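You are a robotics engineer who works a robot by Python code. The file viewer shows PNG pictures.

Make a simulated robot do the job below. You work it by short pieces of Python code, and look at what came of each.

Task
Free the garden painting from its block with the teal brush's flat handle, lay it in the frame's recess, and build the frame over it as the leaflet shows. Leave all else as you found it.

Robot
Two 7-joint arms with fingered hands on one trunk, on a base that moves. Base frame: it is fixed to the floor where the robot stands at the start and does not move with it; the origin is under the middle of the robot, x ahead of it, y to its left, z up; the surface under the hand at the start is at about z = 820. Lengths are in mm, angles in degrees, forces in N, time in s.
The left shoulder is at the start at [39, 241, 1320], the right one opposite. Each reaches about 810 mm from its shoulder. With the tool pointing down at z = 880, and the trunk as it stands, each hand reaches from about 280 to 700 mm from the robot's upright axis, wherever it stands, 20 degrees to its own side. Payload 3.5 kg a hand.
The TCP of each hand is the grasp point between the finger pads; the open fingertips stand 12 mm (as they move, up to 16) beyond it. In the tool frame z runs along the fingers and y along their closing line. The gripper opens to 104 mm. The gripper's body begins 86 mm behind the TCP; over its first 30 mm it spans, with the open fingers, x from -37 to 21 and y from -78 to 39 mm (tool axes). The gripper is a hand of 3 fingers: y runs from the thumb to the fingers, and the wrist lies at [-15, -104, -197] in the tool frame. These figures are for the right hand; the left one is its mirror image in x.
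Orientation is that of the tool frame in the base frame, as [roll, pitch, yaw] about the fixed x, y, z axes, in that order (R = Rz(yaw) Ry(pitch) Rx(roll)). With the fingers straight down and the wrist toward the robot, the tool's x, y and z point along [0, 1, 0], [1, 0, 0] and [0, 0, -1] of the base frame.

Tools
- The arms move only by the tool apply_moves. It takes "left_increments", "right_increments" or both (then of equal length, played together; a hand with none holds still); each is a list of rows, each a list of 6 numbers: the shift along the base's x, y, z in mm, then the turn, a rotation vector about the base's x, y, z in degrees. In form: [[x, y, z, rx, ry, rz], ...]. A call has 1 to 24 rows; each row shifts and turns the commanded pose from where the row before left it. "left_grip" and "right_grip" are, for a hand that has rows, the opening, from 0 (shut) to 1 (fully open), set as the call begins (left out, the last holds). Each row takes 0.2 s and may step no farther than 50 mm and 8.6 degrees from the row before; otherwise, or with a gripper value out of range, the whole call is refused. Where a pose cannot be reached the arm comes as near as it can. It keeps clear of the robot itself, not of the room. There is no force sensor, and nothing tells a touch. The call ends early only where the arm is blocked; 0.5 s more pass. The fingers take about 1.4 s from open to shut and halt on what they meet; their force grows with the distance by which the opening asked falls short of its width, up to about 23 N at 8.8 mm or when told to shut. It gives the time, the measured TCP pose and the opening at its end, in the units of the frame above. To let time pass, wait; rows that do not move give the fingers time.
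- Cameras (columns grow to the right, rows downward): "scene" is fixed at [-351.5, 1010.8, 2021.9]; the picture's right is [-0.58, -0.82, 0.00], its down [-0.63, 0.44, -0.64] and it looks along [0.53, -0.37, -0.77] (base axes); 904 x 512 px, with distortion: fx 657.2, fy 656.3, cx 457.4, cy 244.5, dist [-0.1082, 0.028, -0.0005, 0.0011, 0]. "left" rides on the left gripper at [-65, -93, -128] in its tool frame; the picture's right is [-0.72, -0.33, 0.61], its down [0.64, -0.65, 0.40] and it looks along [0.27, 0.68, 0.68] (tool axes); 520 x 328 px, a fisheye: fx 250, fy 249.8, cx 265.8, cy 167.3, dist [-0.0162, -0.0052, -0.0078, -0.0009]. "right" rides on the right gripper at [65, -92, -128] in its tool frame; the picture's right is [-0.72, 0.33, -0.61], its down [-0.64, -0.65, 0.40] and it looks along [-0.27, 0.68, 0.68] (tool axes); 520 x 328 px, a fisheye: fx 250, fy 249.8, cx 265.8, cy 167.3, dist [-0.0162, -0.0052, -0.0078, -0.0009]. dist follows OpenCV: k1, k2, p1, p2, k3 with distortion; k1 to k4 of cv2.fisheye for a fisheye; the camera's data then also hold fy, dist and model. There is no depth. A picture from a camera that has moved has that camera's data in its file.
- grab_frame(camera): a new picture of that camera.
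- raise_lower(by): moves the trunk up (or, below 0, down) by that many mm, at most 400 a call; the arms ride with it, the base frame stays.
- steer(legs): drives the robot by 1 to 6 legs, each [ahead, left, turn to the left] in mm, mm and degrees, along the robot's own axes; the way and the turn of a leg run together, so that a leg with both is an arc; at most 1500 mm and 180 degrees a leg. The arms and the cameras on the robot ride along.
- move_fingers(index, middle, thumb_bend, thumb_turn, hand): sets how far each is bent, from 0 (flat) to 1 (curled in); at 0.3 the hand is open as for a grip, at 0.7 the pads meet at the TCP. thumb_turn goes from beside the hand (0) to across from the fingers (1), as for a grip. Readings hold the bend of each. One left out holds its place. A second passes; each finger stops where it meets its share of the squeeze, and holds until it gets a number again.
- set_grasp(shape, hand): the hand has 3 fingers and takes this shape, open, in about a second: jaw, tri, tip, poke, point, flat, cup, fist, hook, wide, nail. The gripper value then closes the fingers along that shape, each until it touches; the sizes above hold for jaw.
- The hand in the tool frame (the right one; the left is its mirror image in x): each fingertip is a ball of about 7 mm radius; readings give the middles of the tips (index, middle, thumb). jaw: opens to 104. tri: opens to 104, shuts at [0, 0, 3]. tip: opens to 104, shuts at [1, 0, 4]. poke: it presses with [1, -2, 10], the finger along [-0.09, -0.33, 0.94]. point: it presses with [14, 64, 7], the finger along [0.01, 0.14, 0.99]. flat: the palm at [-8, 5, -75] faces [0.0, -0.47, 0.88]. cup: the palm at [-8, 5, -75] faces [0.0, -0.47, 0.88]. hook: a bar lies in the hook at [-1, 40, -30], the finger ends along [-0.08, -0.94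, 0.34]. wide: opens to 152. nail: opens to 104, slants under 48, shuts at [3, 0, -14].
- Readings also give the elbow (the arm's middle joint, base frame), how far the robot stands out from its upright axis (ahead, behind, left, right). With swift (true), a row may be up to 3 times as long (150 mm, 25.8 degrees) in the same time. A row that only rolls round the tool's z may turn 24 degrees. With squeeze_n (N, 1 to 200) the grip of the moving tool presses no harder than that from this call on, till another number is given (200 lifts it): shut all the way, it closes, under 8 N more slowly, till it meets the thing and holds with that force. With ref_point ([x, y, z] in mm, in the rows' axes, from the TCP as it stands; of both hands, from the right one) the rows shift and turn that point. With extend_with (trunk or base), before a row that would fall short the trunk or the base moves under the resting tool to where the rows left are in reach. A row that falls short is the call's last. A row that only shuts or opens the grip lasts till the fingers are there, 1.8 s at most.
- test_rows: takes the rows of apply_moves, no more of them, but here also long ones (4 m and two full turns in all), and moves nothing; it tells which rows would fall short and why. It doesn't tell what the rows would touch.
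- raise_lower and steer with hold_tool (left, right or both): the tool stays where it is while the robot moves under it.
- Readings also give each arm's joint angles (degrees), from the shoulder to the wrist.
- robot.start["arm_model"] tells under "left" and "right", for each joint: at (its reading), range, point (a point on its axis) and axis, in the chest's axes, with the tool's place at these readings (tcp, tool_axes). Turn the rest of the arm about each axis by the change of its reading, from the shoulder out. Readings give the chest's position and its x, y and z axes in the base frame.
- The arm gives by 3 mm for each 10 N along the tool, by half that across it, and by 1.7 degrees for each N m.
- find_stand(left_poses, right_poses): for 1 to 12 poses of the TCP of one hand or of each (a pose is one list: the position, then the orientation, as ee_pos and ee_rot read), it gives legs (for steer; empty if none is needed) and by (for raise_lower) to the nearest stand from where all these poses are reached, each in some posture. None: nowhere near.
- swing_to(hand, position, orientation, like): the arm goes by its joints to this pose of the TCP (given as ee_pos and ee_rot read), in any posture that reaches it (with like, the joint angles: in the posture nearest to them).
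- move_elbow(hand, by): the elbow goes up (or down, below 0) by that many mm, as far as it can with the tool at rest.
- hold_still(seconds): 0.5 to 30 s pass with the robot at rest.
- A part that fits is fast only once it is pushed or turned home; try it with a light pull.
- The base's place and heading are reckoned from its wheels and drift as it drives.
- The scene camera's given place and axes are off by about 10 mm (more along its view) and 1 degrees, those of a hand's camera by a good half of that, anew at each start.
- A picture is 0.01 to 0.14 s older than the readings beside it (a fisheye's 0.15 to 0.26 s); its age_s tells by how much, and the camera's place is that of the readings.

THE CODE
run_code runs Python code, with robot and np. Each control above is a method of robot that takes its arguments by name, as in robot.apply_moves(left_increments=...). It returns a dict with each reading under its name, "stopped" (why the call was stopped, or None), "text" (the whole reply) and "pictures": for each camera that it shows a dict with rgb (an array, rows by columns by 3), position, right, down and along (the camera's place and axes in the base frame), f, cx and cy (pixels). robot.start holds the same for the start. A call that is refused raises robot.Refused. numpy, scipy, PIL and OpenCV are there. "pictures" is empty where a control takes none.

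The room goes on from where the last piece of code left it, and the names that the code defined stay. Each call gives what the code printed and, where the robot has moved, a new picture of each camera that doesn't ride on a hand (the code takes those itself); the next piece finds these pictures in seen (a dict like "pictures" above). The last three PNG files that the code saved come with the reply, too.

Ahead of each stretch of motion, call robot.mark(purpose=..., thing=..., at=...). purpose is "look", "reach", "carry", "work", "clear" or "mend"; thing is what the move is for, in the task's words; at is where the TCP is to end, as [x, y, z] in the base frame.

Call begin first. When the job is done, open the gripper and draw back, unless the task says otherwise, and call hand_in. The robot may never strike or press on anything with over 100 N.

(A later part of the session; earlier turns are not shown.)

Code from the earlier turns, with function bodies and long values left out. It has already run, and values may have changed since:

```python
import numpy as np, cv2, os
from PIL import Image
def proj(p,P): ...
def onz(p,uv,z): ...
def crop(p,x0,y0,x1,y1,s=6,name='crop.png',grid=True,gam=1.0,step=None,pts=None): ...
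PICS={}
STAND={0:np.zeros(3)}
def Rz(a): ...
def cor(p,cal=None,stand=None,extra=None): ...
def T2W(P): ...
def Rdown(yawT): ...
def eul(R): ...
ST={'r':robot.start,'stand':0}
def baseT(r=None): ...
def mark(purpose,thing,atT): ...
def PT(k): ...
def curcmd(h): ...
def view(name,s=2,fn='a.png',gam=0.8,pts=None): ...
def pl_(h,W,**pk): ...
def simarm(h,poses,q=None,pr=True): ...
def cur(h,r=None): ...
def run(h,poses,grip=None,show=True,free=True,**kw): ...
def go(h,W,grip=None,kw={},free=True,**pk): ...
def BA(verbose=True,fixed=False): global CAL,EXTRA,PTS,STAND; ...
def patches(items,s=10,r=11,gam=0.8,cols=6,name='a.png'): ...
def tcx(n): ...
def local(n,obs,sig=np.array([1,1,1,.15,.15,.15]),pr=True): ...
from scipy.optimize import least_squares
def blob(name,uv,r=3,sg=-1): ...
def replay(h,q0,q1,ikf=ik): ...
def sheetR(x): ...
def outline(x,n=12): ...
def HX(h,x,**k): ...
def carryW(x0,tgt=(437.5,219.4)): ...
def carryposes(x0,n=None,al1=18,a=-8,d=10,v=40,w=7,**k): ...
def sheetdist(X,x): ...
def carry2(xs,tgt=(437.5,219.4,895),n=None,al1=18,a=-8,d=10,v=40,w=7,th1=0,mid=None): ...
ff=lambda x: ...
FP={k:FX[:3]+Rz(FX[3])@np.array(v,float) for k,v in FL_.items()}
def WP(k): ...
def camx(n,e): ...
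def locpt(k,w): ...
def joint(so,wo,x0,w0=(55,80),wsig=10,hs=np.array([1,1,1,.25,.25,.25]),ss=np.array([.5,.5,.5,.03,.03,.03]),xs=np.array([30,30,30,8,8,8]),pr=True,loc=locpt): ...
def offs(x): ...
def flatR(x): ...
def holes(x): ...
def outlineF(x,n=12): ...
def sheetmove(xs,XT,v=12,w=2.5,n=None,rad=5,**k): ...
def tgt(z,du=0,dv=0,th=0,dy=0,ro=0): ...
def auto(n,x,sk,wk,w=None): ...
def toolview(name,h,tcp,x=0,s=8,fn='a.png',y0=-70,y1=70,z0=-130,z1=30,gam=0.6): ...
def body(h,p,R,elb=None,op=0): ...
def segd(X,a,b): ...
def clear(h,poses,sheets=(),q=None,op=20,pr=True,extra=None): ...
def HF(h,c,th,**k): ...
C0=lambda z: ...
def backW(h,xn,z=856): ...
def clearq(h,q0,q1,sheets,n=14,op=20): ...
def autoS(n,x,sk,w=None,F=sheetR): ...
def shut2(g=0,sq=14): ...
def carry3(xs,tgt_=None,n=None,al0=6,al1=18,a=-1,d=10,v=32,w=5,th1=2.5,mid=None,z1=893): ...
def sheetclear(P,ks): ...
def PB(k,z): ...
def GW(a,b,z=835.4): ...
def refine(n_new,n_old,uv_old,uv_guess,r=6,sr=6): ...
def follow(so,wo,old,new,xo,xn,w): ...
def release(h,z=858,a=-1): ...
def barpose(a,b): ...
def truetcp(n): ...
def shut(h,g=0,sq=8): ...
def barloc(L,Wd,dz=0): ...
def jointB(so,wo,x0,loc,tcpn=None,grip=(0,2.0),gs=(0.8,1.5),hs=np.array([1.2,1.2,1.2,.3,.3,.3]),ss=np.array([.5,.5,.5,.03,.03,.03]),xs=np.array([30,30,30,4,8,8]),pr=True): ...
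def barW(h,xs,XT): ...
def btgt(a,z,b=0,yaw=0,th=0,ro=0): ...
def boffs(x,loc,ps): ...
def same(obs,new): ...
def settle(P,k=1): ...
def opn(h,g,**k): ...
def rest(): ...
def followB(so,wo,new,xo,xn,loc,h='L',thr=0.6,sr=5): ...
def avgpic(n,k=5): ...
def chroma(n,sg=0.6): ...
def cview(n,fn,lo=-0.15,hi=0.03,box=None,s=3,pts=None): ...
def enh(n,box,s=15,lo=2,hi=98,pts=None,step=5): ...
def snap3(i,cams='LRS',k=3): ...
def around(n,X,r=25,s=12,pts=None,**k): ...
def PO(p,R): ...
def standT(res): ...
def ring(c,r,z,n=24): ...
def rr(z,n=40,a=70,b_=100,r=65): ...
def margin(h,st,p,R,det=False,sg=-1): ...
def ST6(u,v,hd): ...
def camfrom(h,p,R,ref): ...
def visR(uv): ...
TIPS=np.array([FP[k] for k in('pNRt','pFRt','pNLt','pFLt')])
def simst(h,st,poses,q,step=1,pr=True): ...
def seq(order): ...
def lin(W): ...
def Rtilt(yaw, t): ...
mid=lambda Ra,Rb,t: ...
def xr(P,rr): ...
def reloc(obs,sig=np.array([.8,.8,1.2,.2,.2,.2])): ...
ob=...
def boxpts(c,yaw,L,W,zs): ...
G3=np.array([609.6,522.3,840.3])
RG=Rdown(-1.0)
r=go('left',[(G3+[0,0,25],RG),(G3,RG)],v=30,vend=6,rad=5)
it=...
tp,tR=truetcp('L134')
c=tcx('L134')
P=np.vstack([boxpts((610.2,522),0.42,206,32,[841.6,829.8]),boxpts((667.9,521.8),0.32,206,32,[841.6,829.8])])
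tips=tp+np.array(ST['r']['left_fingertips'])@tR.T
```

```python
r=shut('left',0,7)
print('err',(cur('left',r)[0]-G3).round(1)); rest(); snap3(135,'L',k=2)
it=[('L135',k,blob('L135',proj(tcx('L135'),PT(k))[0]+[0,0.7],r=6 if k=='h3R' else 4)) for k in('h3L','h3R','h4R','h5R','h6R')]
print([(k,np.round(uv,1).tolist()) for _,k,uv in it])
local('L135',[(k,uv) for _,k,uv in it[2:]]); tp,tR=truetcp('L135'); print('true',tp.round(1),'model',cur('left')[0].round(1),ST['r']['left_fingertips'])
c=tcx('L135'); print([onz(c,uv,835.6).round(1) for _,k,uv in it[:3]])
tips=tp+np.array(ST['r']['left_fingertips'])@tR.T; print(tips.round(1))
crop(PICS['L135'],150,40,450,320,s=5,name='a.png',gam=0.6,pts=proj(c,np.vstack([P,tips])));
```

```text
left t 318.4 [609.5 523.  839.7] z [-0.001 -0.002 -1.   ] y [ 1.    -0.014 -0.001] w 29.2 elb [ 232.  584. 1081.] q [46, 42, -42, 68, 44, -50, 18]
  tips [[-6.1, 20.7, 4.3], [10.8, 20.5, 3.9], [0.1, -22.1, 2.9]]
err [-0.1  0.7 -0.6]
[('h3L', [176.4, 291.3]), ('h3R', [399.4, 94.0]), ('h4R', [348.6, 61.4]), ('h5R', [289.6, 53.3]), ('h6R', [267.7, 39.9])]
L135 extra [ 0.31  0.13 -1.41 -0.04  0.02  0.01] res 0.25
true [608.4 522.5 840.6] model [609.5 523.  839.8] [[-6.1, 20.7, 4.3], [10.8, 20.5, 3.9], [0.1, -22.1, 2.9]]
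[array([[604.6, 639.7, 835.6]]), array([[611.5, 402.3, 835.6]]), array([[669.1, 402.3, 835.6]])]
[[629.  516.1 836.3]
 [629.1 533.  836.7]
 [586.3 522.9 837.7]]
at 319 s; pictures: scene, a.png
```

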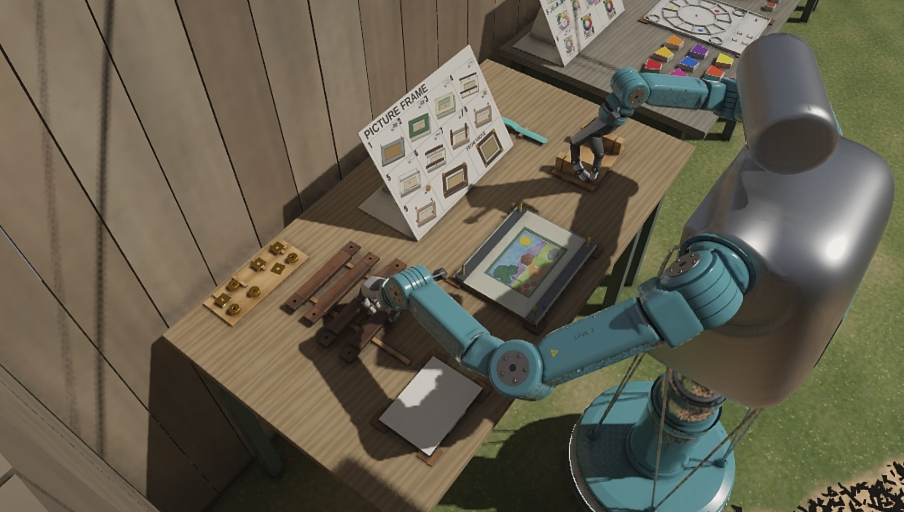

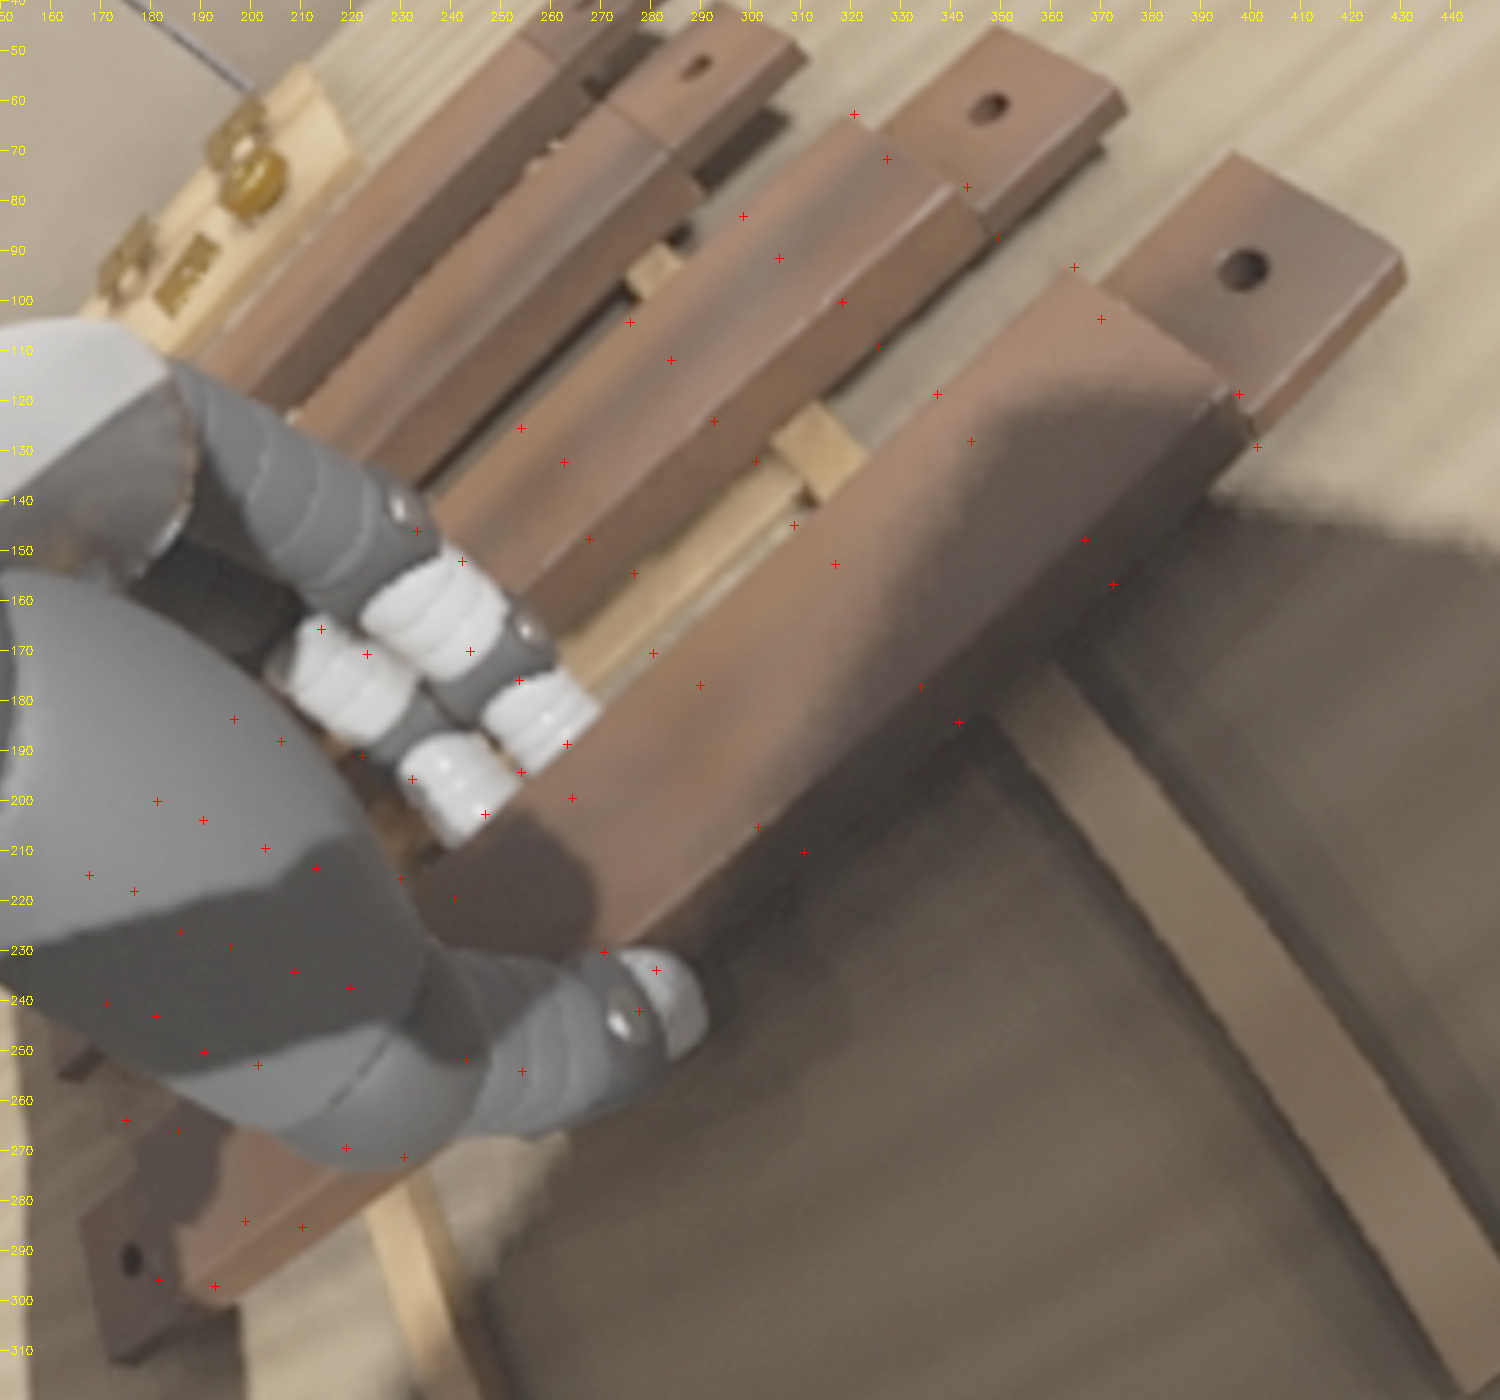

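```python
locL=barloc(238,32)
xb=np.array([608.05,521.0,835.6,0,1.66,0])
XT=[xb+[0,0,62,0,0,0],btgt(-94,900,b=25),btgt(-94,885)]
W=barW('left',xb,XT); print([w[0].round(1) for w in W])
P=pl_('left',W,rad=30,vend=8); S=simarm('left',P,pr=False); print([s[0].round(0).astype(int).tolist() for s in S[::3]+S[-1:]],max(s[1] for s in S))
mark('carry','long rail',W[-1][0]-[0,0,36])
r=run('left',P,grip=0,free=False,squeeze_n=10); print(r['left_fingertips'])
rest(); snap3(136)
x=btgt(-94,885)
def barpts(x,loc): return np.array([x[:3]+flatR(x)@loc(k) for k in('hL','hR','LN','LF','RN','RF')])
pts=np.vstack([barpts(x,locL),TIPS])
a=view('L136',s=3,fn='tmp.jpg',gam=0.7,pts=pts); b=view('R136',s=3,fn='tmp.jpg',gam=0.7,pts=pts); Image.fromarray(np.vstack([a,b])).save('b.png')
```

```text
[array([609.6, 522.3, 903.7]), array([345.2, 245.8, 906.1]), array([345.1, 220.8, 891.1])]
[[47, 44, -41, 71, 44, -53, 19], [41, 50, -41, 100, 36, -67, 39], [34, 46, -45, 122, 23, -82, 55], [32, 33, -57, 134, 8, -100, 64], [31, 25, -63, 133, 1, -105, 67], [31, 24, -65, 131, -1, -105, 67]] 0.11582170816977094
left t 322.3 [344.4 221.3 889.2] z [-0. -0. -1.] y [ 0.999 -0.05  -0.   ] w 28.3 elb [190. 496. 988.] q [31, 24, -64, 131, -1, -104, 66]
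   err [-0.7  0.5 -1.8] [ 0.03  0.13 -0.15]
[[-6.8, 20.3, 4.2], [10.8, 20.5, 3.9], [0.1, -22.1, 2.9]]
at 323 s; pictures: scene, b.png
```

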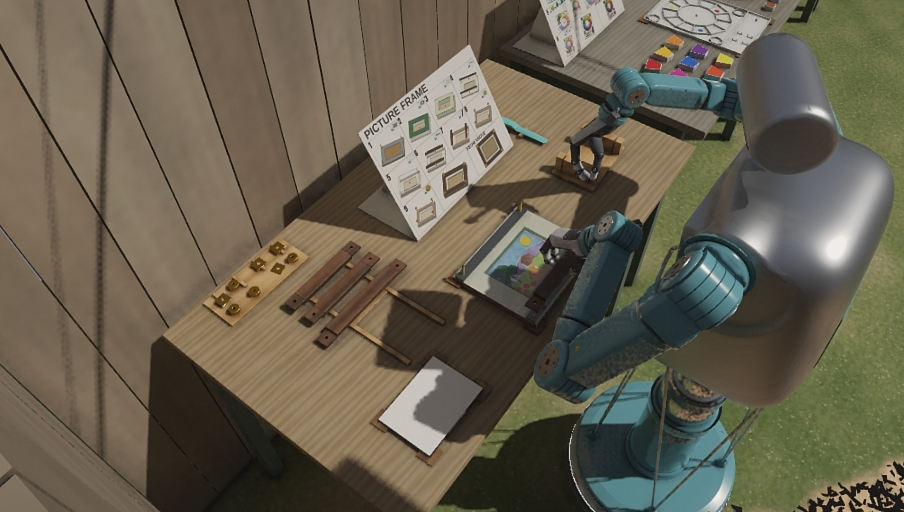

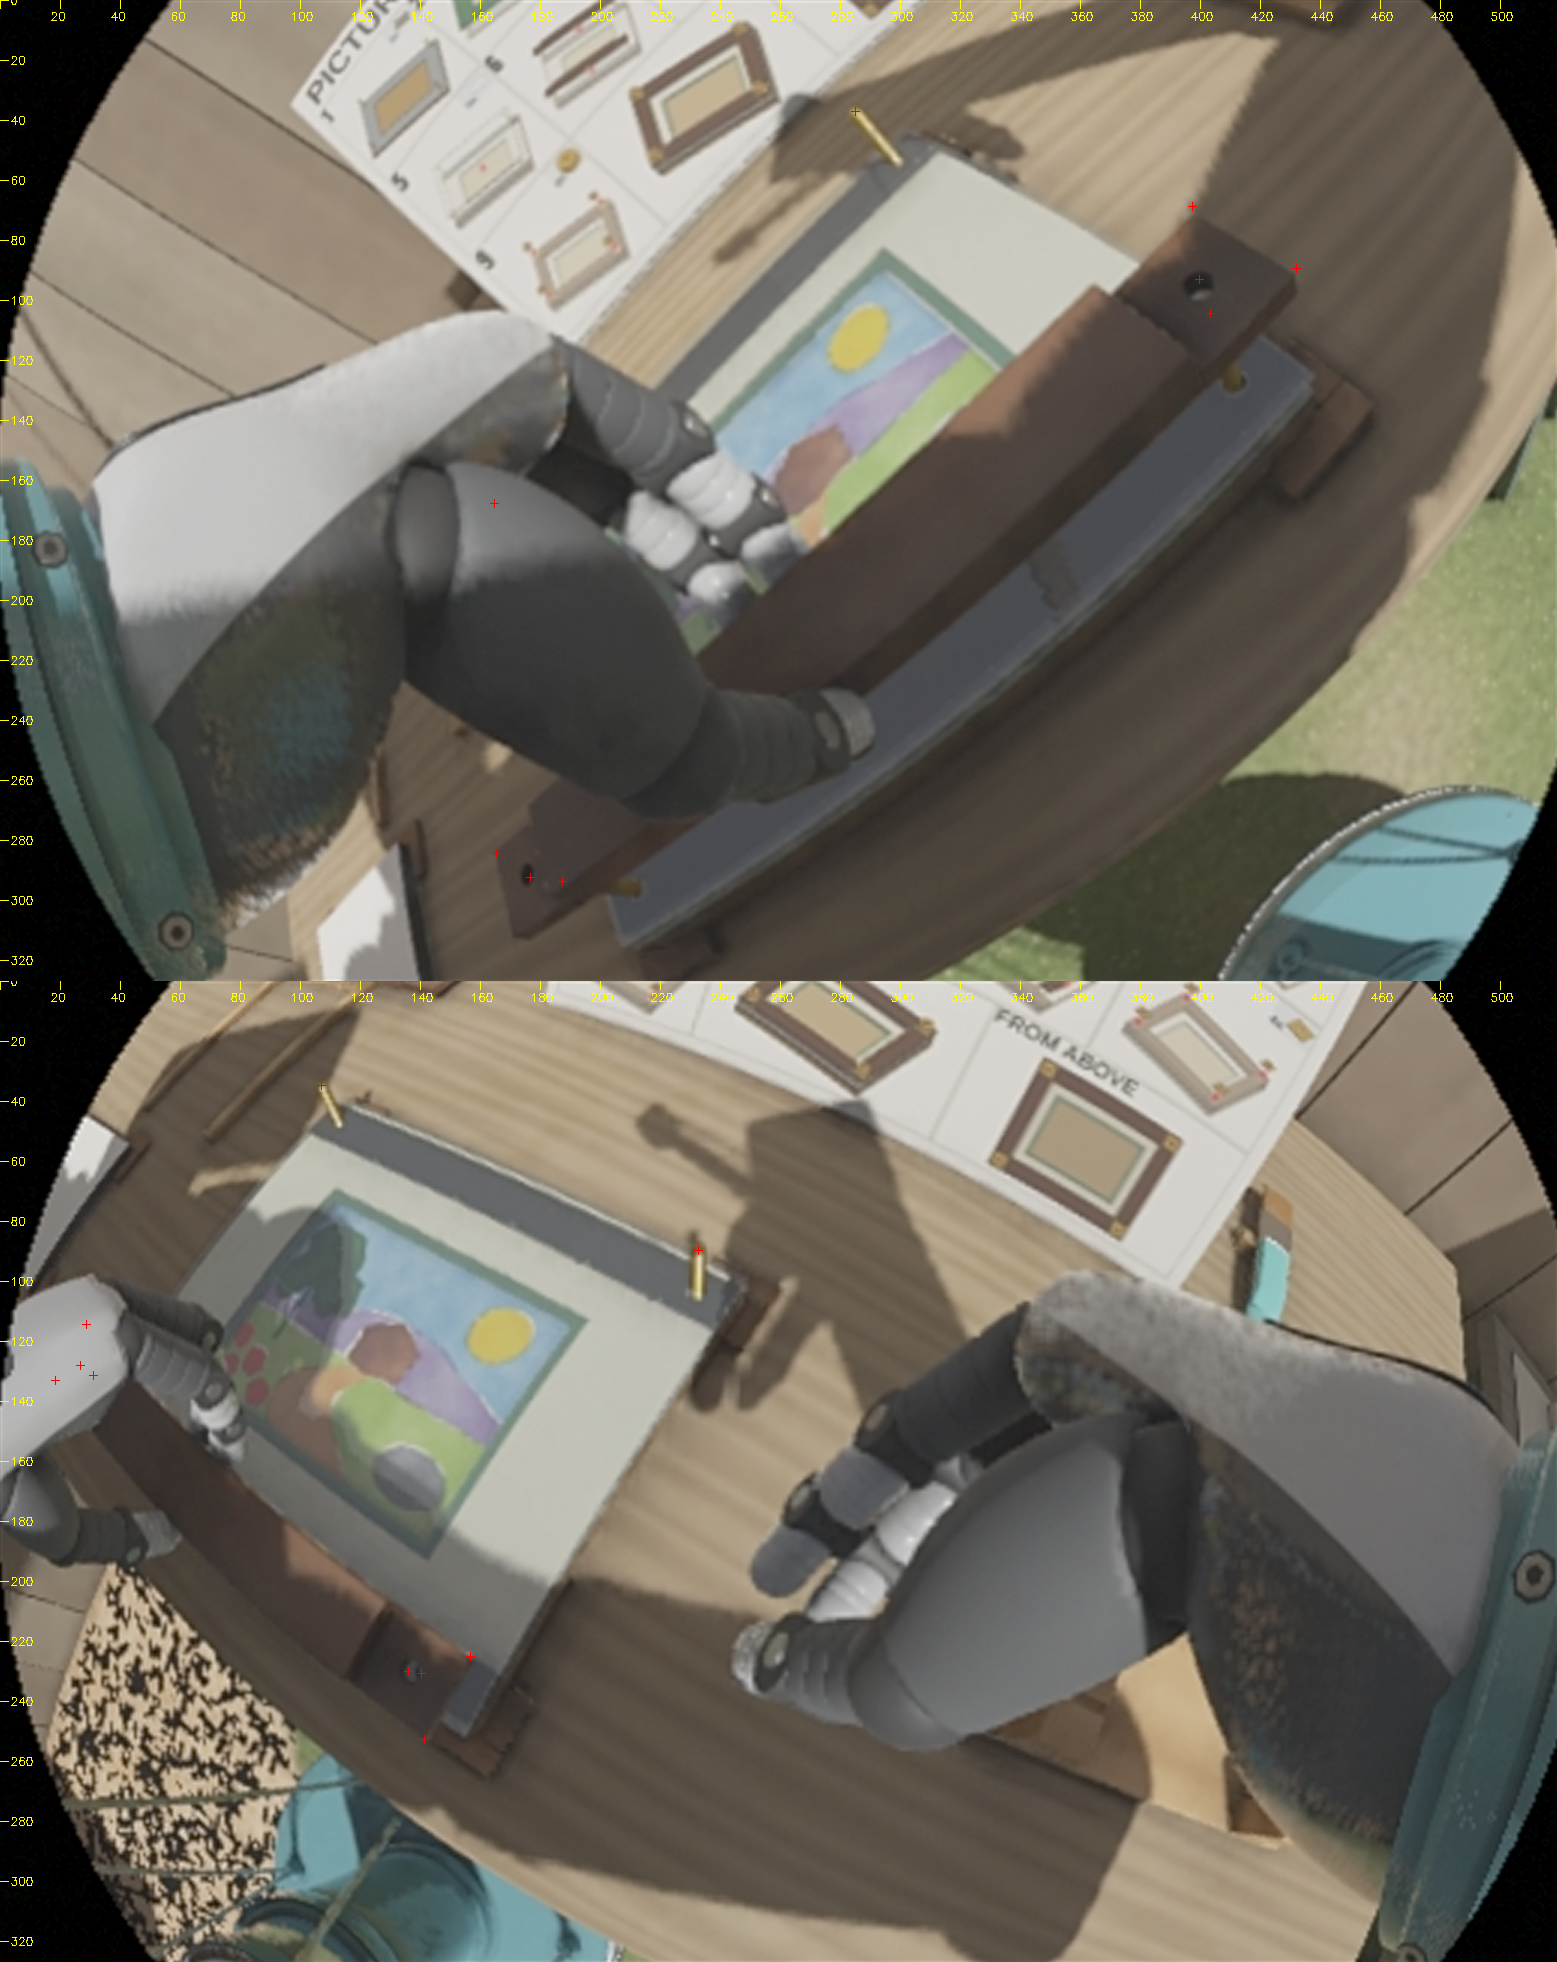

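```python
EXTRA['R136']=EXTRA['R133']; EXTRA['S136']=EXTRA['S129']
a=enh('L136',(375,62,455,142),s=12,hi=85); b=enh('L136',(155,255,235,327),s=12,hi=90); b=np.vstack([b,np.zeros((a.shape[0]-b.shape[0],b.shape[1],3),'u1')])
Image.fromarray(np.hstack([a,b])).save('a.png')
a=enh('R136',(112,205,172,265),s=16,hi=90); b=enh('S136',(512,285,560,333),s=20,hi=90,pts=proj(tcx('S136'),barpts(x,locL)))
Image.fromarray(np.hstack([a,b])).save('b.png')
it=[('L136',k,tuple(proj(tcx('L136'),WP(k))[0])) for k in('cwTR','pFRt','cBL','cBR')]+[('S136',k,tuple(proj(tcx('S136'),WP(k))[0])) for k in('cwTL','cwBL','cwTR','pFLt','pFRt','cBL')]
print([(n,k,np.round(uv,1).tolist()) for n,k,uv in it]); patches(it,s=16,r=10,cols=5,gam=0.6,name='c.png')
```

```text
[('L136', 'cwTR', [294.6, 82.0]), ('L136', 'pFRt', [285.1, 37.0]), ('L136', 'cBL', [210.9, 315.7]), ('L136', 'cBR', [438.2, 129.4]), ('S136', 'cwTL', [483.3, 272.2]), ('S136', 'cwBL', [528.7, 297.8]), ('S136', 'cwTR', [523.8, 226.4]), ('S136', 'pFLt', [462.6, 264.9]), ('S136', 'pFRt', [520.5, 201.8]), ('S136', 'cBL', [536.0, 324.4])]
at 323 s; pictures: a.png, b.png, c.png
```

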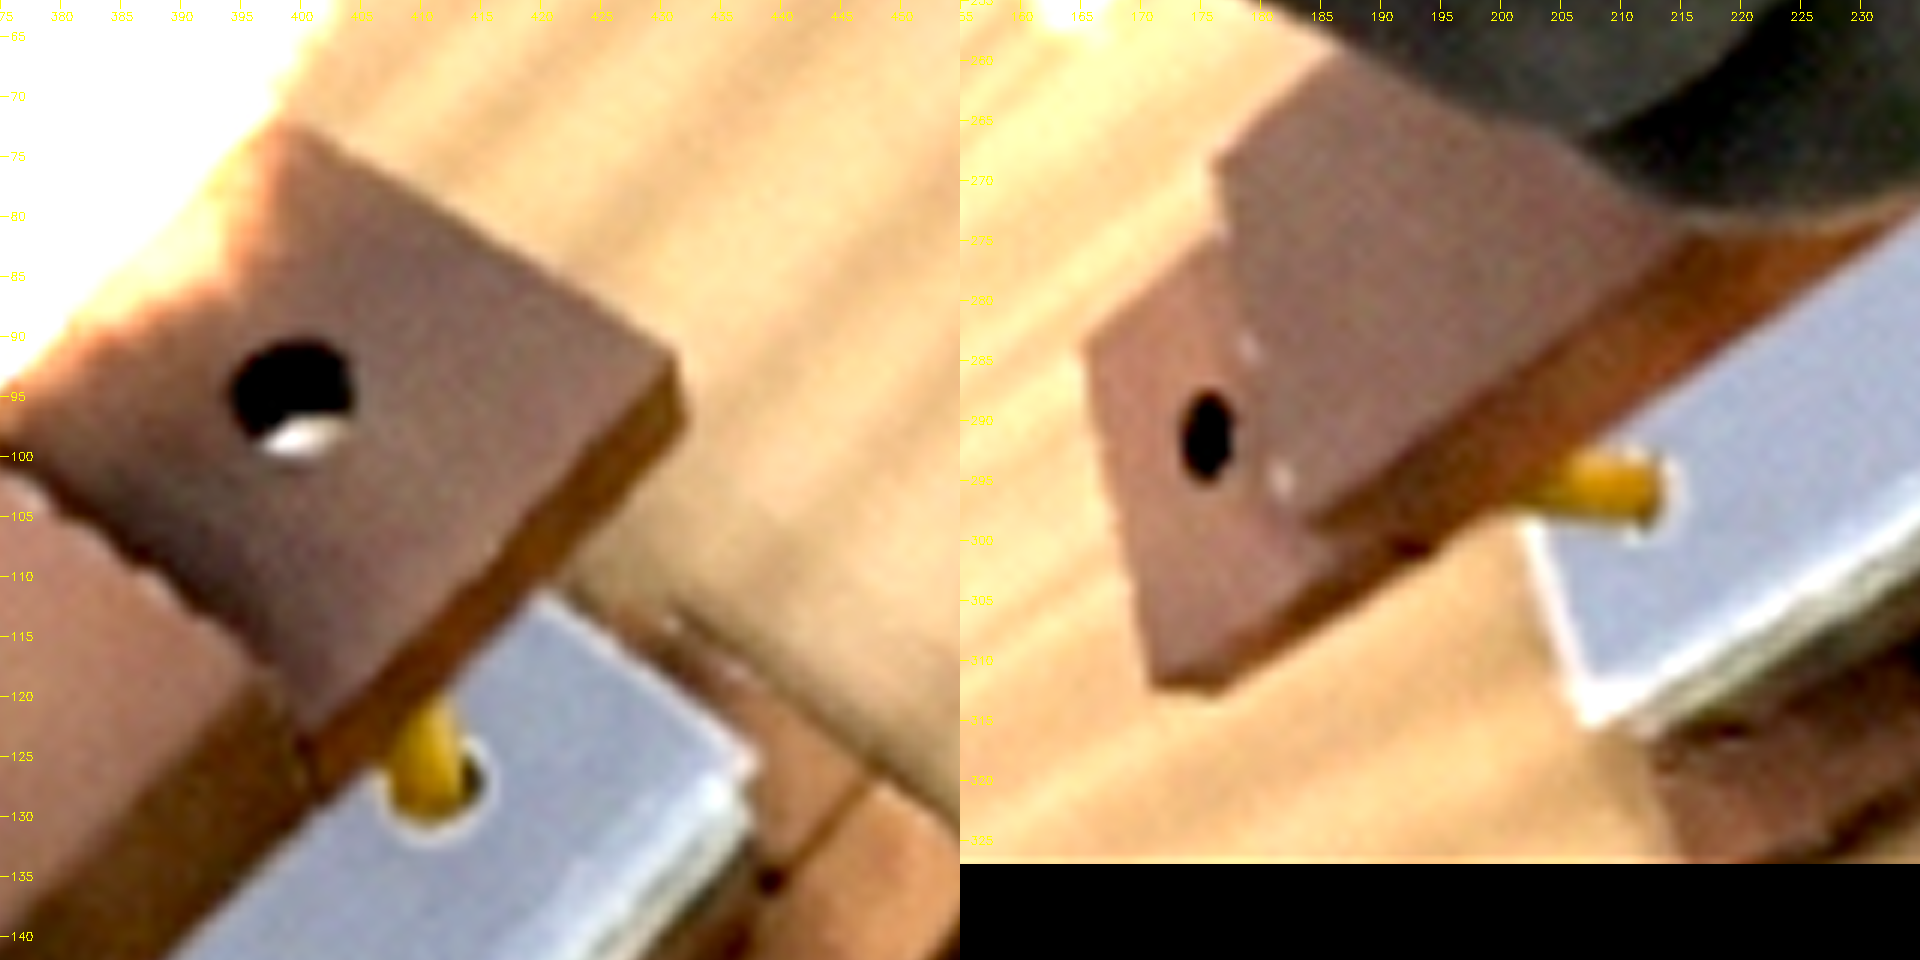

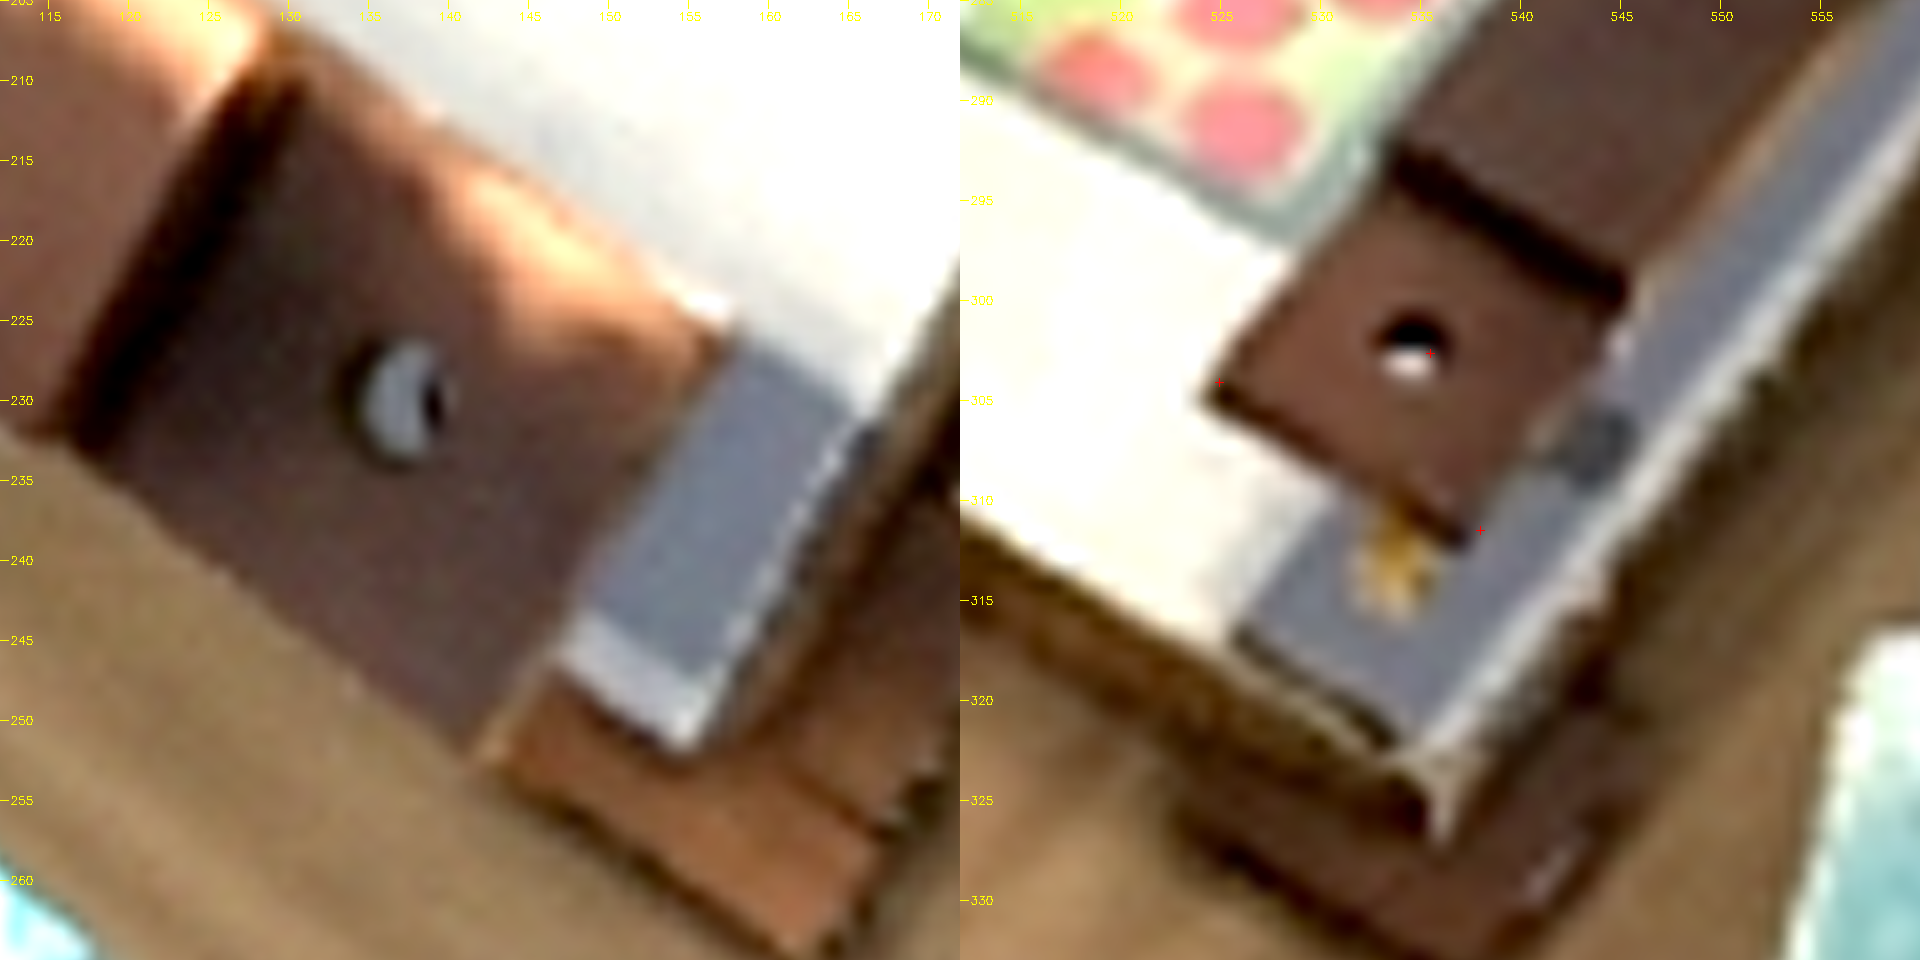

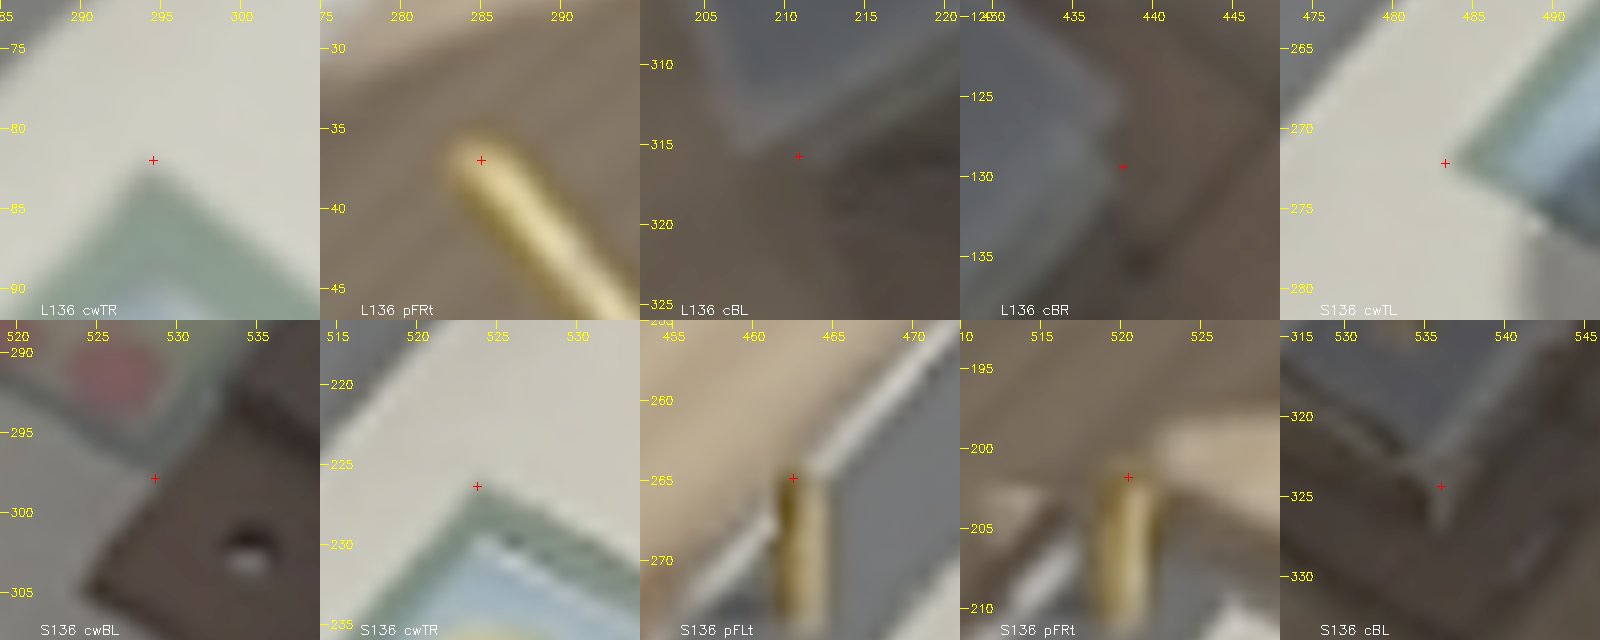

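```python
EXTRA['S133']=EXTRA['S129']
it=[('S133',k,tuple(proj(tcx('S133'),WP(k))[0])) for k in('pNLt','pNRt','pFLt','pFRt')]
ims=[around('S133',FP[k],r=12,s=20,pts=[FP[k],PB(k[:3]+'b',842.4)],hi=99) for k in('pNLt','pNRt','pFLt','pFRt')]
ims2=[around('R133',FP[k],r=16,s=15,pts=[FP[k],PB(k[:3]+'b',842.4)],hi=99) for k in('pNLt','pNRt','pFLt','pFRt')]
Image.fromarray(np.vstack([np.hstack(ims),np.hstack(ims2)])).save('a.png')
print([(k,proj(tcx('S133'),np.array([FP[k],PB(k[:3]+'b',842.4)])).round(1).tolist(),proj(tcx('R133'),np.array([FP[k],PB(k[:3]+'b',842.4)])).round(1).tolist()) for k in('pNLt','pNRt','pFLt','pFRt')])
```

```text
[('pNLt', [[535.0, 306.0], [533.7, 314.0]], [[30.9, 130.9], [41.5, 138.6]]), ('pNRt', [[589.4, 236.7], [587.4, 245.1]], [[140.3, 230.3], [149.4, 231.6]]), ('pFLt', [[462.6, 264.9], [462.5, 273.2]], [[107.2, 34.1], [112.8, 46.2]]), ('pFRt', [[520.5, 201.8], [519.6, 210.4]], [[232.8, 89.3], [232.3, 102.5]])]
at 323 s; pictures: a.png
```

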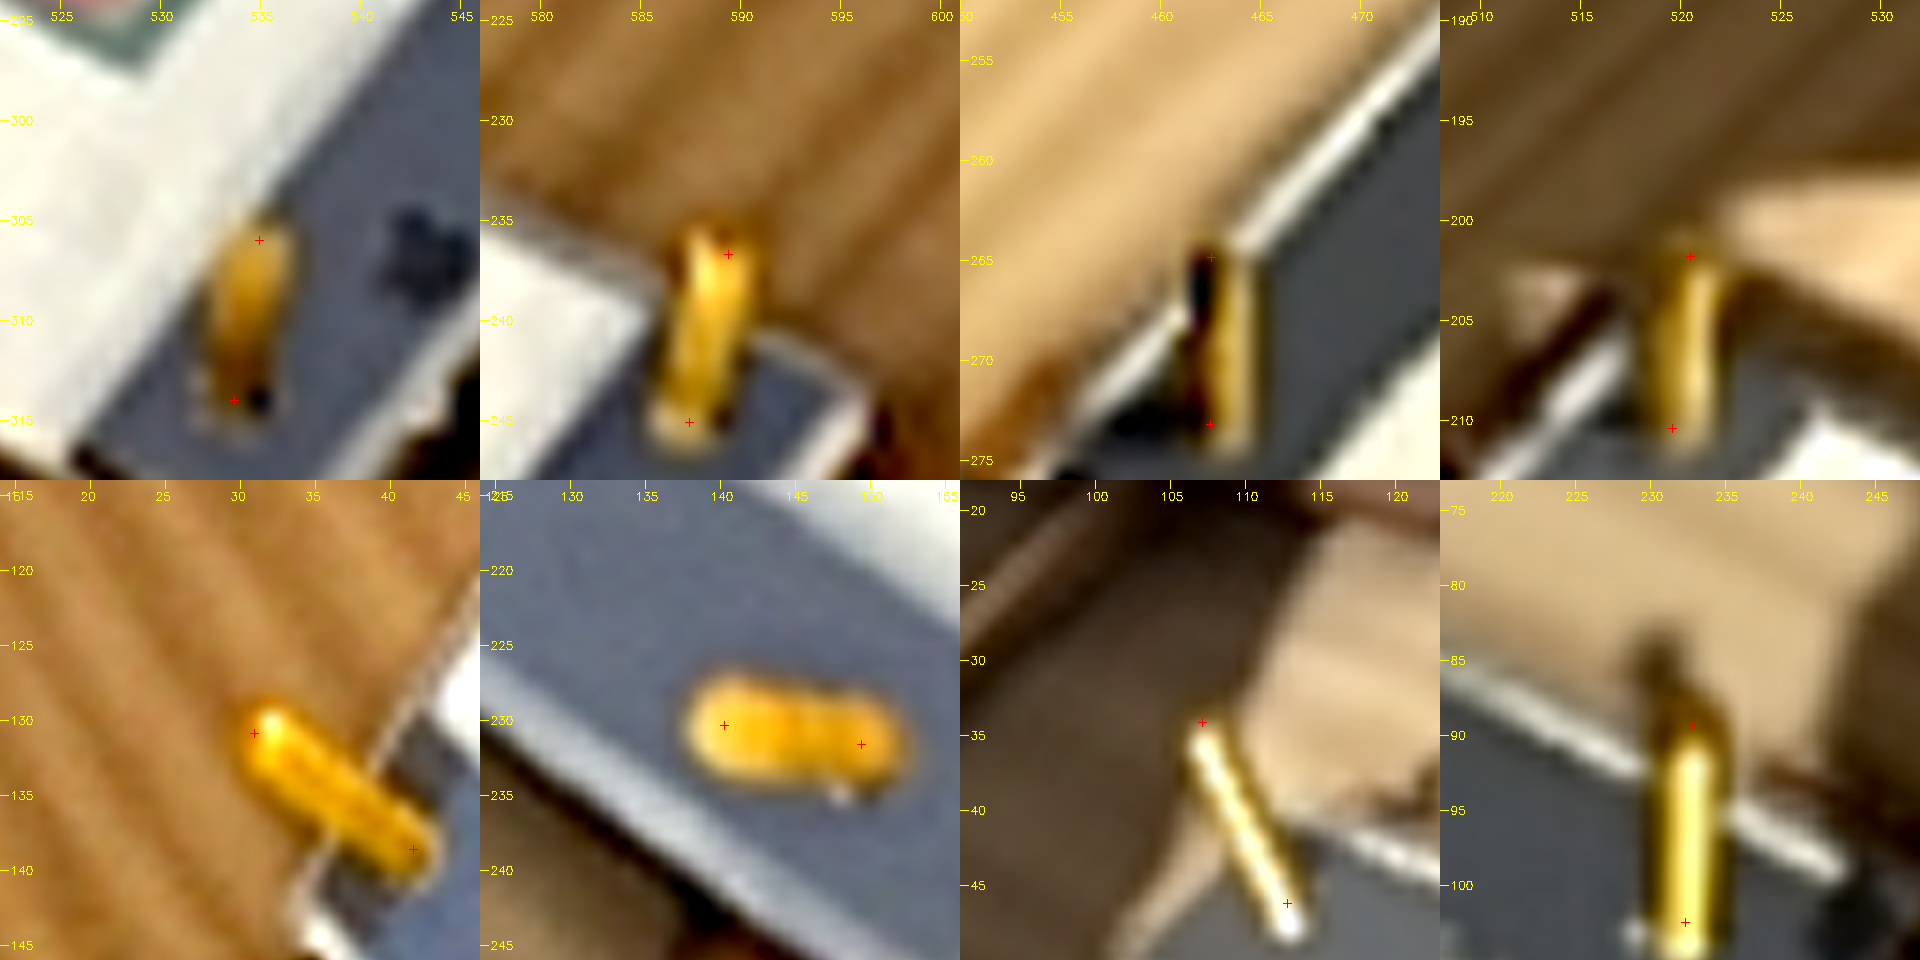

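```python
SW=[('pNLt',(534.9,306.3)),('pNRt',(589.2,236.6)),('pFLt',(462.8,265.1)),('pFRt',(520.5,202.1)),('cwTL',(483.6,272.3)),('cwTR',(523.8,226.3)),('cwBR',(567.6,248.7)),('cwBL',(528.6,297.8))]
RW=[('cwTL',(111.3,68.4)),('cwTR',(196.2,112.6)),('cwBL',(63.3,131.2)),('cwBR',(142.5,193.2)),('pFLt',(107.3,34.3)),('pFRt',(232.8,89.3)),('pNLt',(31.6,130.7)),('pNRt',(140.7,230.4)),(PB('pNRb',842.4),(149.3,231.5))]
def fixw(i,cams='SR'): return [('S%d'%i,k,uv) for k,uv in SW if 'S' in cams]+[('R%d'%i,k,uv) for k,uv in RW if 'R' in cams]
so=[('L136','hR',(399.3,95.3)),('L136','RF',(398.3,71.5),.8),('L136','RN',(431.2,91.3),.6),('L136','hL',(175.7,291.4)),('L136','LF',(165.2,283.8),.6),('L136','LN',(170.8,312.2),.6),
    ('R136','hR',(136.4,230.0)),('R136','RF',(157.3,225.4),.8),('R136','RN',(141.3,253),.8),('S136','hL',(534.6,302.4),.3),('S136','LF',(524.5,303.7),.6),('S136','LN',(537.8,311.3),.6)]
wl=[('L136',PB('pNRb',842.4),(410.4,127.7)),('L136',PB('pNLb',842.4),(211.3,295.7),.6),('L136','cwTR',(294.5,82.0)),('L136','pFRt',(284.8,37.0))]
xs=jointB(so,wl+fixw(136),btgt(-94,885),locL,'L136',grip=(-0.4,5.0)); boffs(xs,locL,('pNLt','pNRt'))
```

```text
x [344.06 219.89 884.24  -1.82  -0.43   0.36] sd [0.31 0.26 0.45 1.15 0.13 0.18]
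{'L136': [0.47, -0.37, -0.08, 0.05, 0.03, 0.0], 'R136': [-0.5, -0.31, 0.4, 0.1, -0.05, 0.06], 'S136': [0.02, -0.11, -0.05, -0.01, -0.0, -0.0]}
[('R136', 'pNLt', [-0.7, 0.3])]
in tool [-0.9 -0.2  5.3] true tcp [344.3 220.7 889.6] cmd [345.1 220.8 891.1]
hL [ 1.2  0.4 12.3]  hR [-0.1  0.4 10.8]
at 323 s; pictures: none, as the robot has not moved
```

```python
def stepbar(xs,XT,n=None,v=4,**k):
    W=barW('left',xs,XT); r=go('left',W,free=False,v=v,w=2,rad=0.5,n=n); rest(); return r
xn=btgt(-94,880.6,th=-1.0)
r=stepbar(xs,[xn],n=2); snap3(137)
so2,wl2=followB(so,wl,'137',xs,xn,locL)
xs2=jointB(so2,wl2+fixw(137),xn,locL,'L137',grip=(-0.4,5.0)); boffs(xs2,locL,('pNLt','pNRt'))
patches([(o[0],o[1] if isinstance(o[1],str) else 'base',o[2]) for o in so2+wl2],s=11,r=11,cols=8,gam=0.5)
```

```text
left t 323.5 [344.5 220.6 885.9] z [ 0.014 -0.005 -1.   ] y [ 0.999 -0.041  0.015] w 28.3 elb [185. 497. 991.] q [30, 24, -65, 130, -3, -104, 67]
   err [ 0.   0.2 -1.5] [0.13 0.1  0.03]
x [343.73 219.43 880.54  -1.37   0.03   0.14] sd [0.31 0.27 0.45 1.16 0.14 0.18]
{'L137': [0.57, -0.45, -0.47, -0.01, -0.07, 0.13], 'R137': [-0.51, -0.23, 0.39, 0.09, -0.06, 0.05], 'S137': [0.05, -0.1, -0.06, -0.01, -0.0, -0.0]}
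[('R137', 'RN', [0.3, -1.7]), ('R137', 'pNLt', [-0.7, 0.3])]
in tool [-0.3 -0.6  5.3] true tcp [344.2 219.8 885.9] cmd [344.5 220.4 887.4]
hL [-0.1 -0.1  8.1]  hR [ 0.5 -0.1  7.5]
at 324 s; pictures: scene, a.png
```

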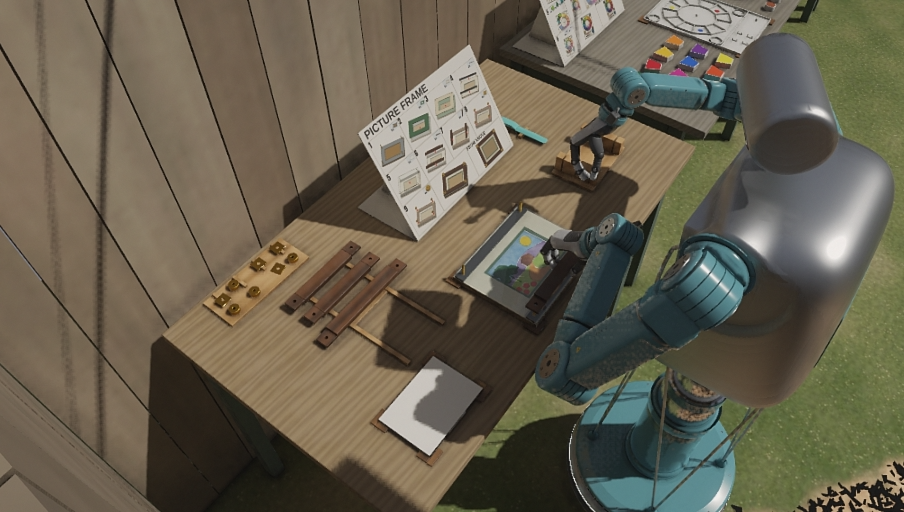

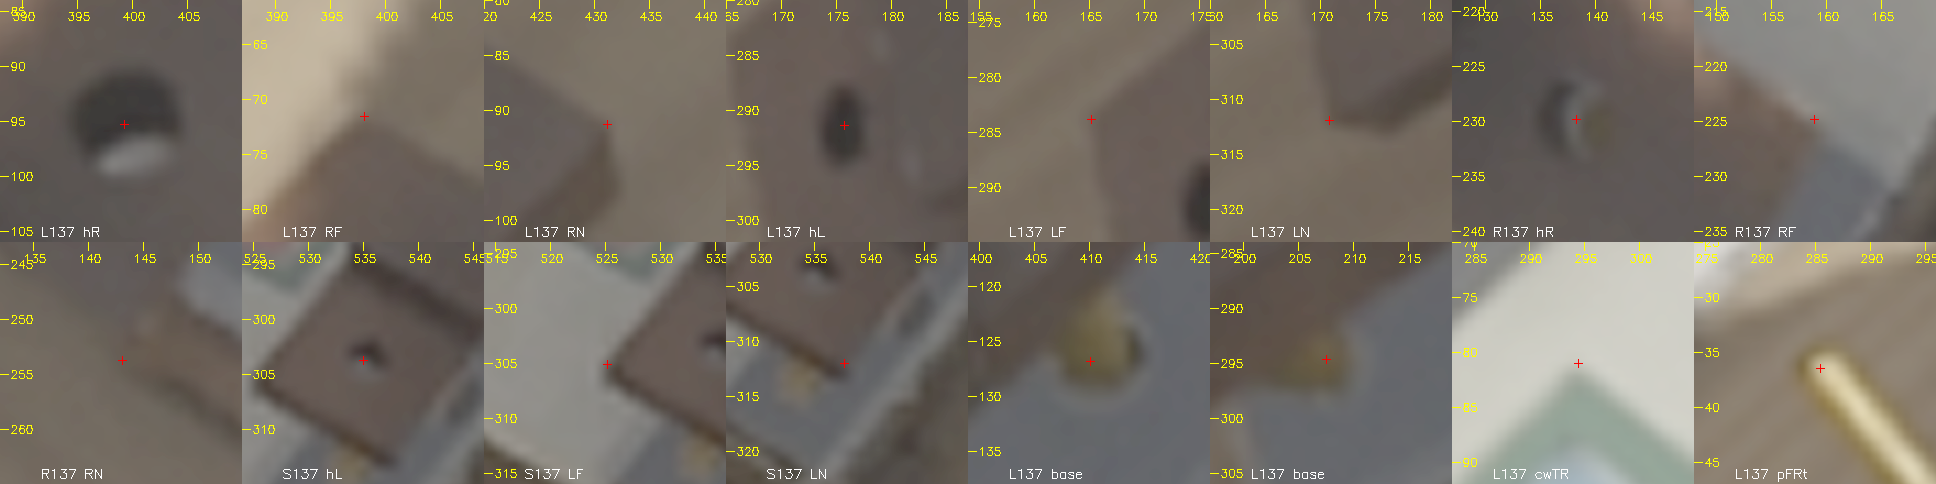

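```python
xn=btgt(-94,869,th=-1.0,yaw=0.05)
r=stepbar(xs2,[btgt(-94,880,th=-1.2,yaw=0.05),xn],v=3.5); snap3(138)
EXTRA['L138']=EXTRA['L137']; EXTRA['R138']=EXTRA['R137']; EXTRA['S138']=EXTRA['S137']
B=barpts(xn,locL)
Image.fromarray(np.hstack([around('L138',B[1],r=20,s=12,pts=B,hi=90),around('L138',B[0],r=20,s=12,pts=B,hi=90),around('R138',B[1],r=20,s=12,pts=B,hi=90),around('S138',B[0],r=12,s=20,pts=B,hi=90)])).save('a.png')
```

```text
left t 325.4 [344.3 220.5 874.2] z [ 0.019 -0.01  -1.   ] y [ 0.999 -0.042  0.019] w 27.7 elb [185. 503. 985.] q [29, 25, -66, 129, -4, -101, 68]
   err [ 0.1 -0.1 -1.7] [-0.05  0.24  0.07]
at 326 s; pictures: scene, a.png
```

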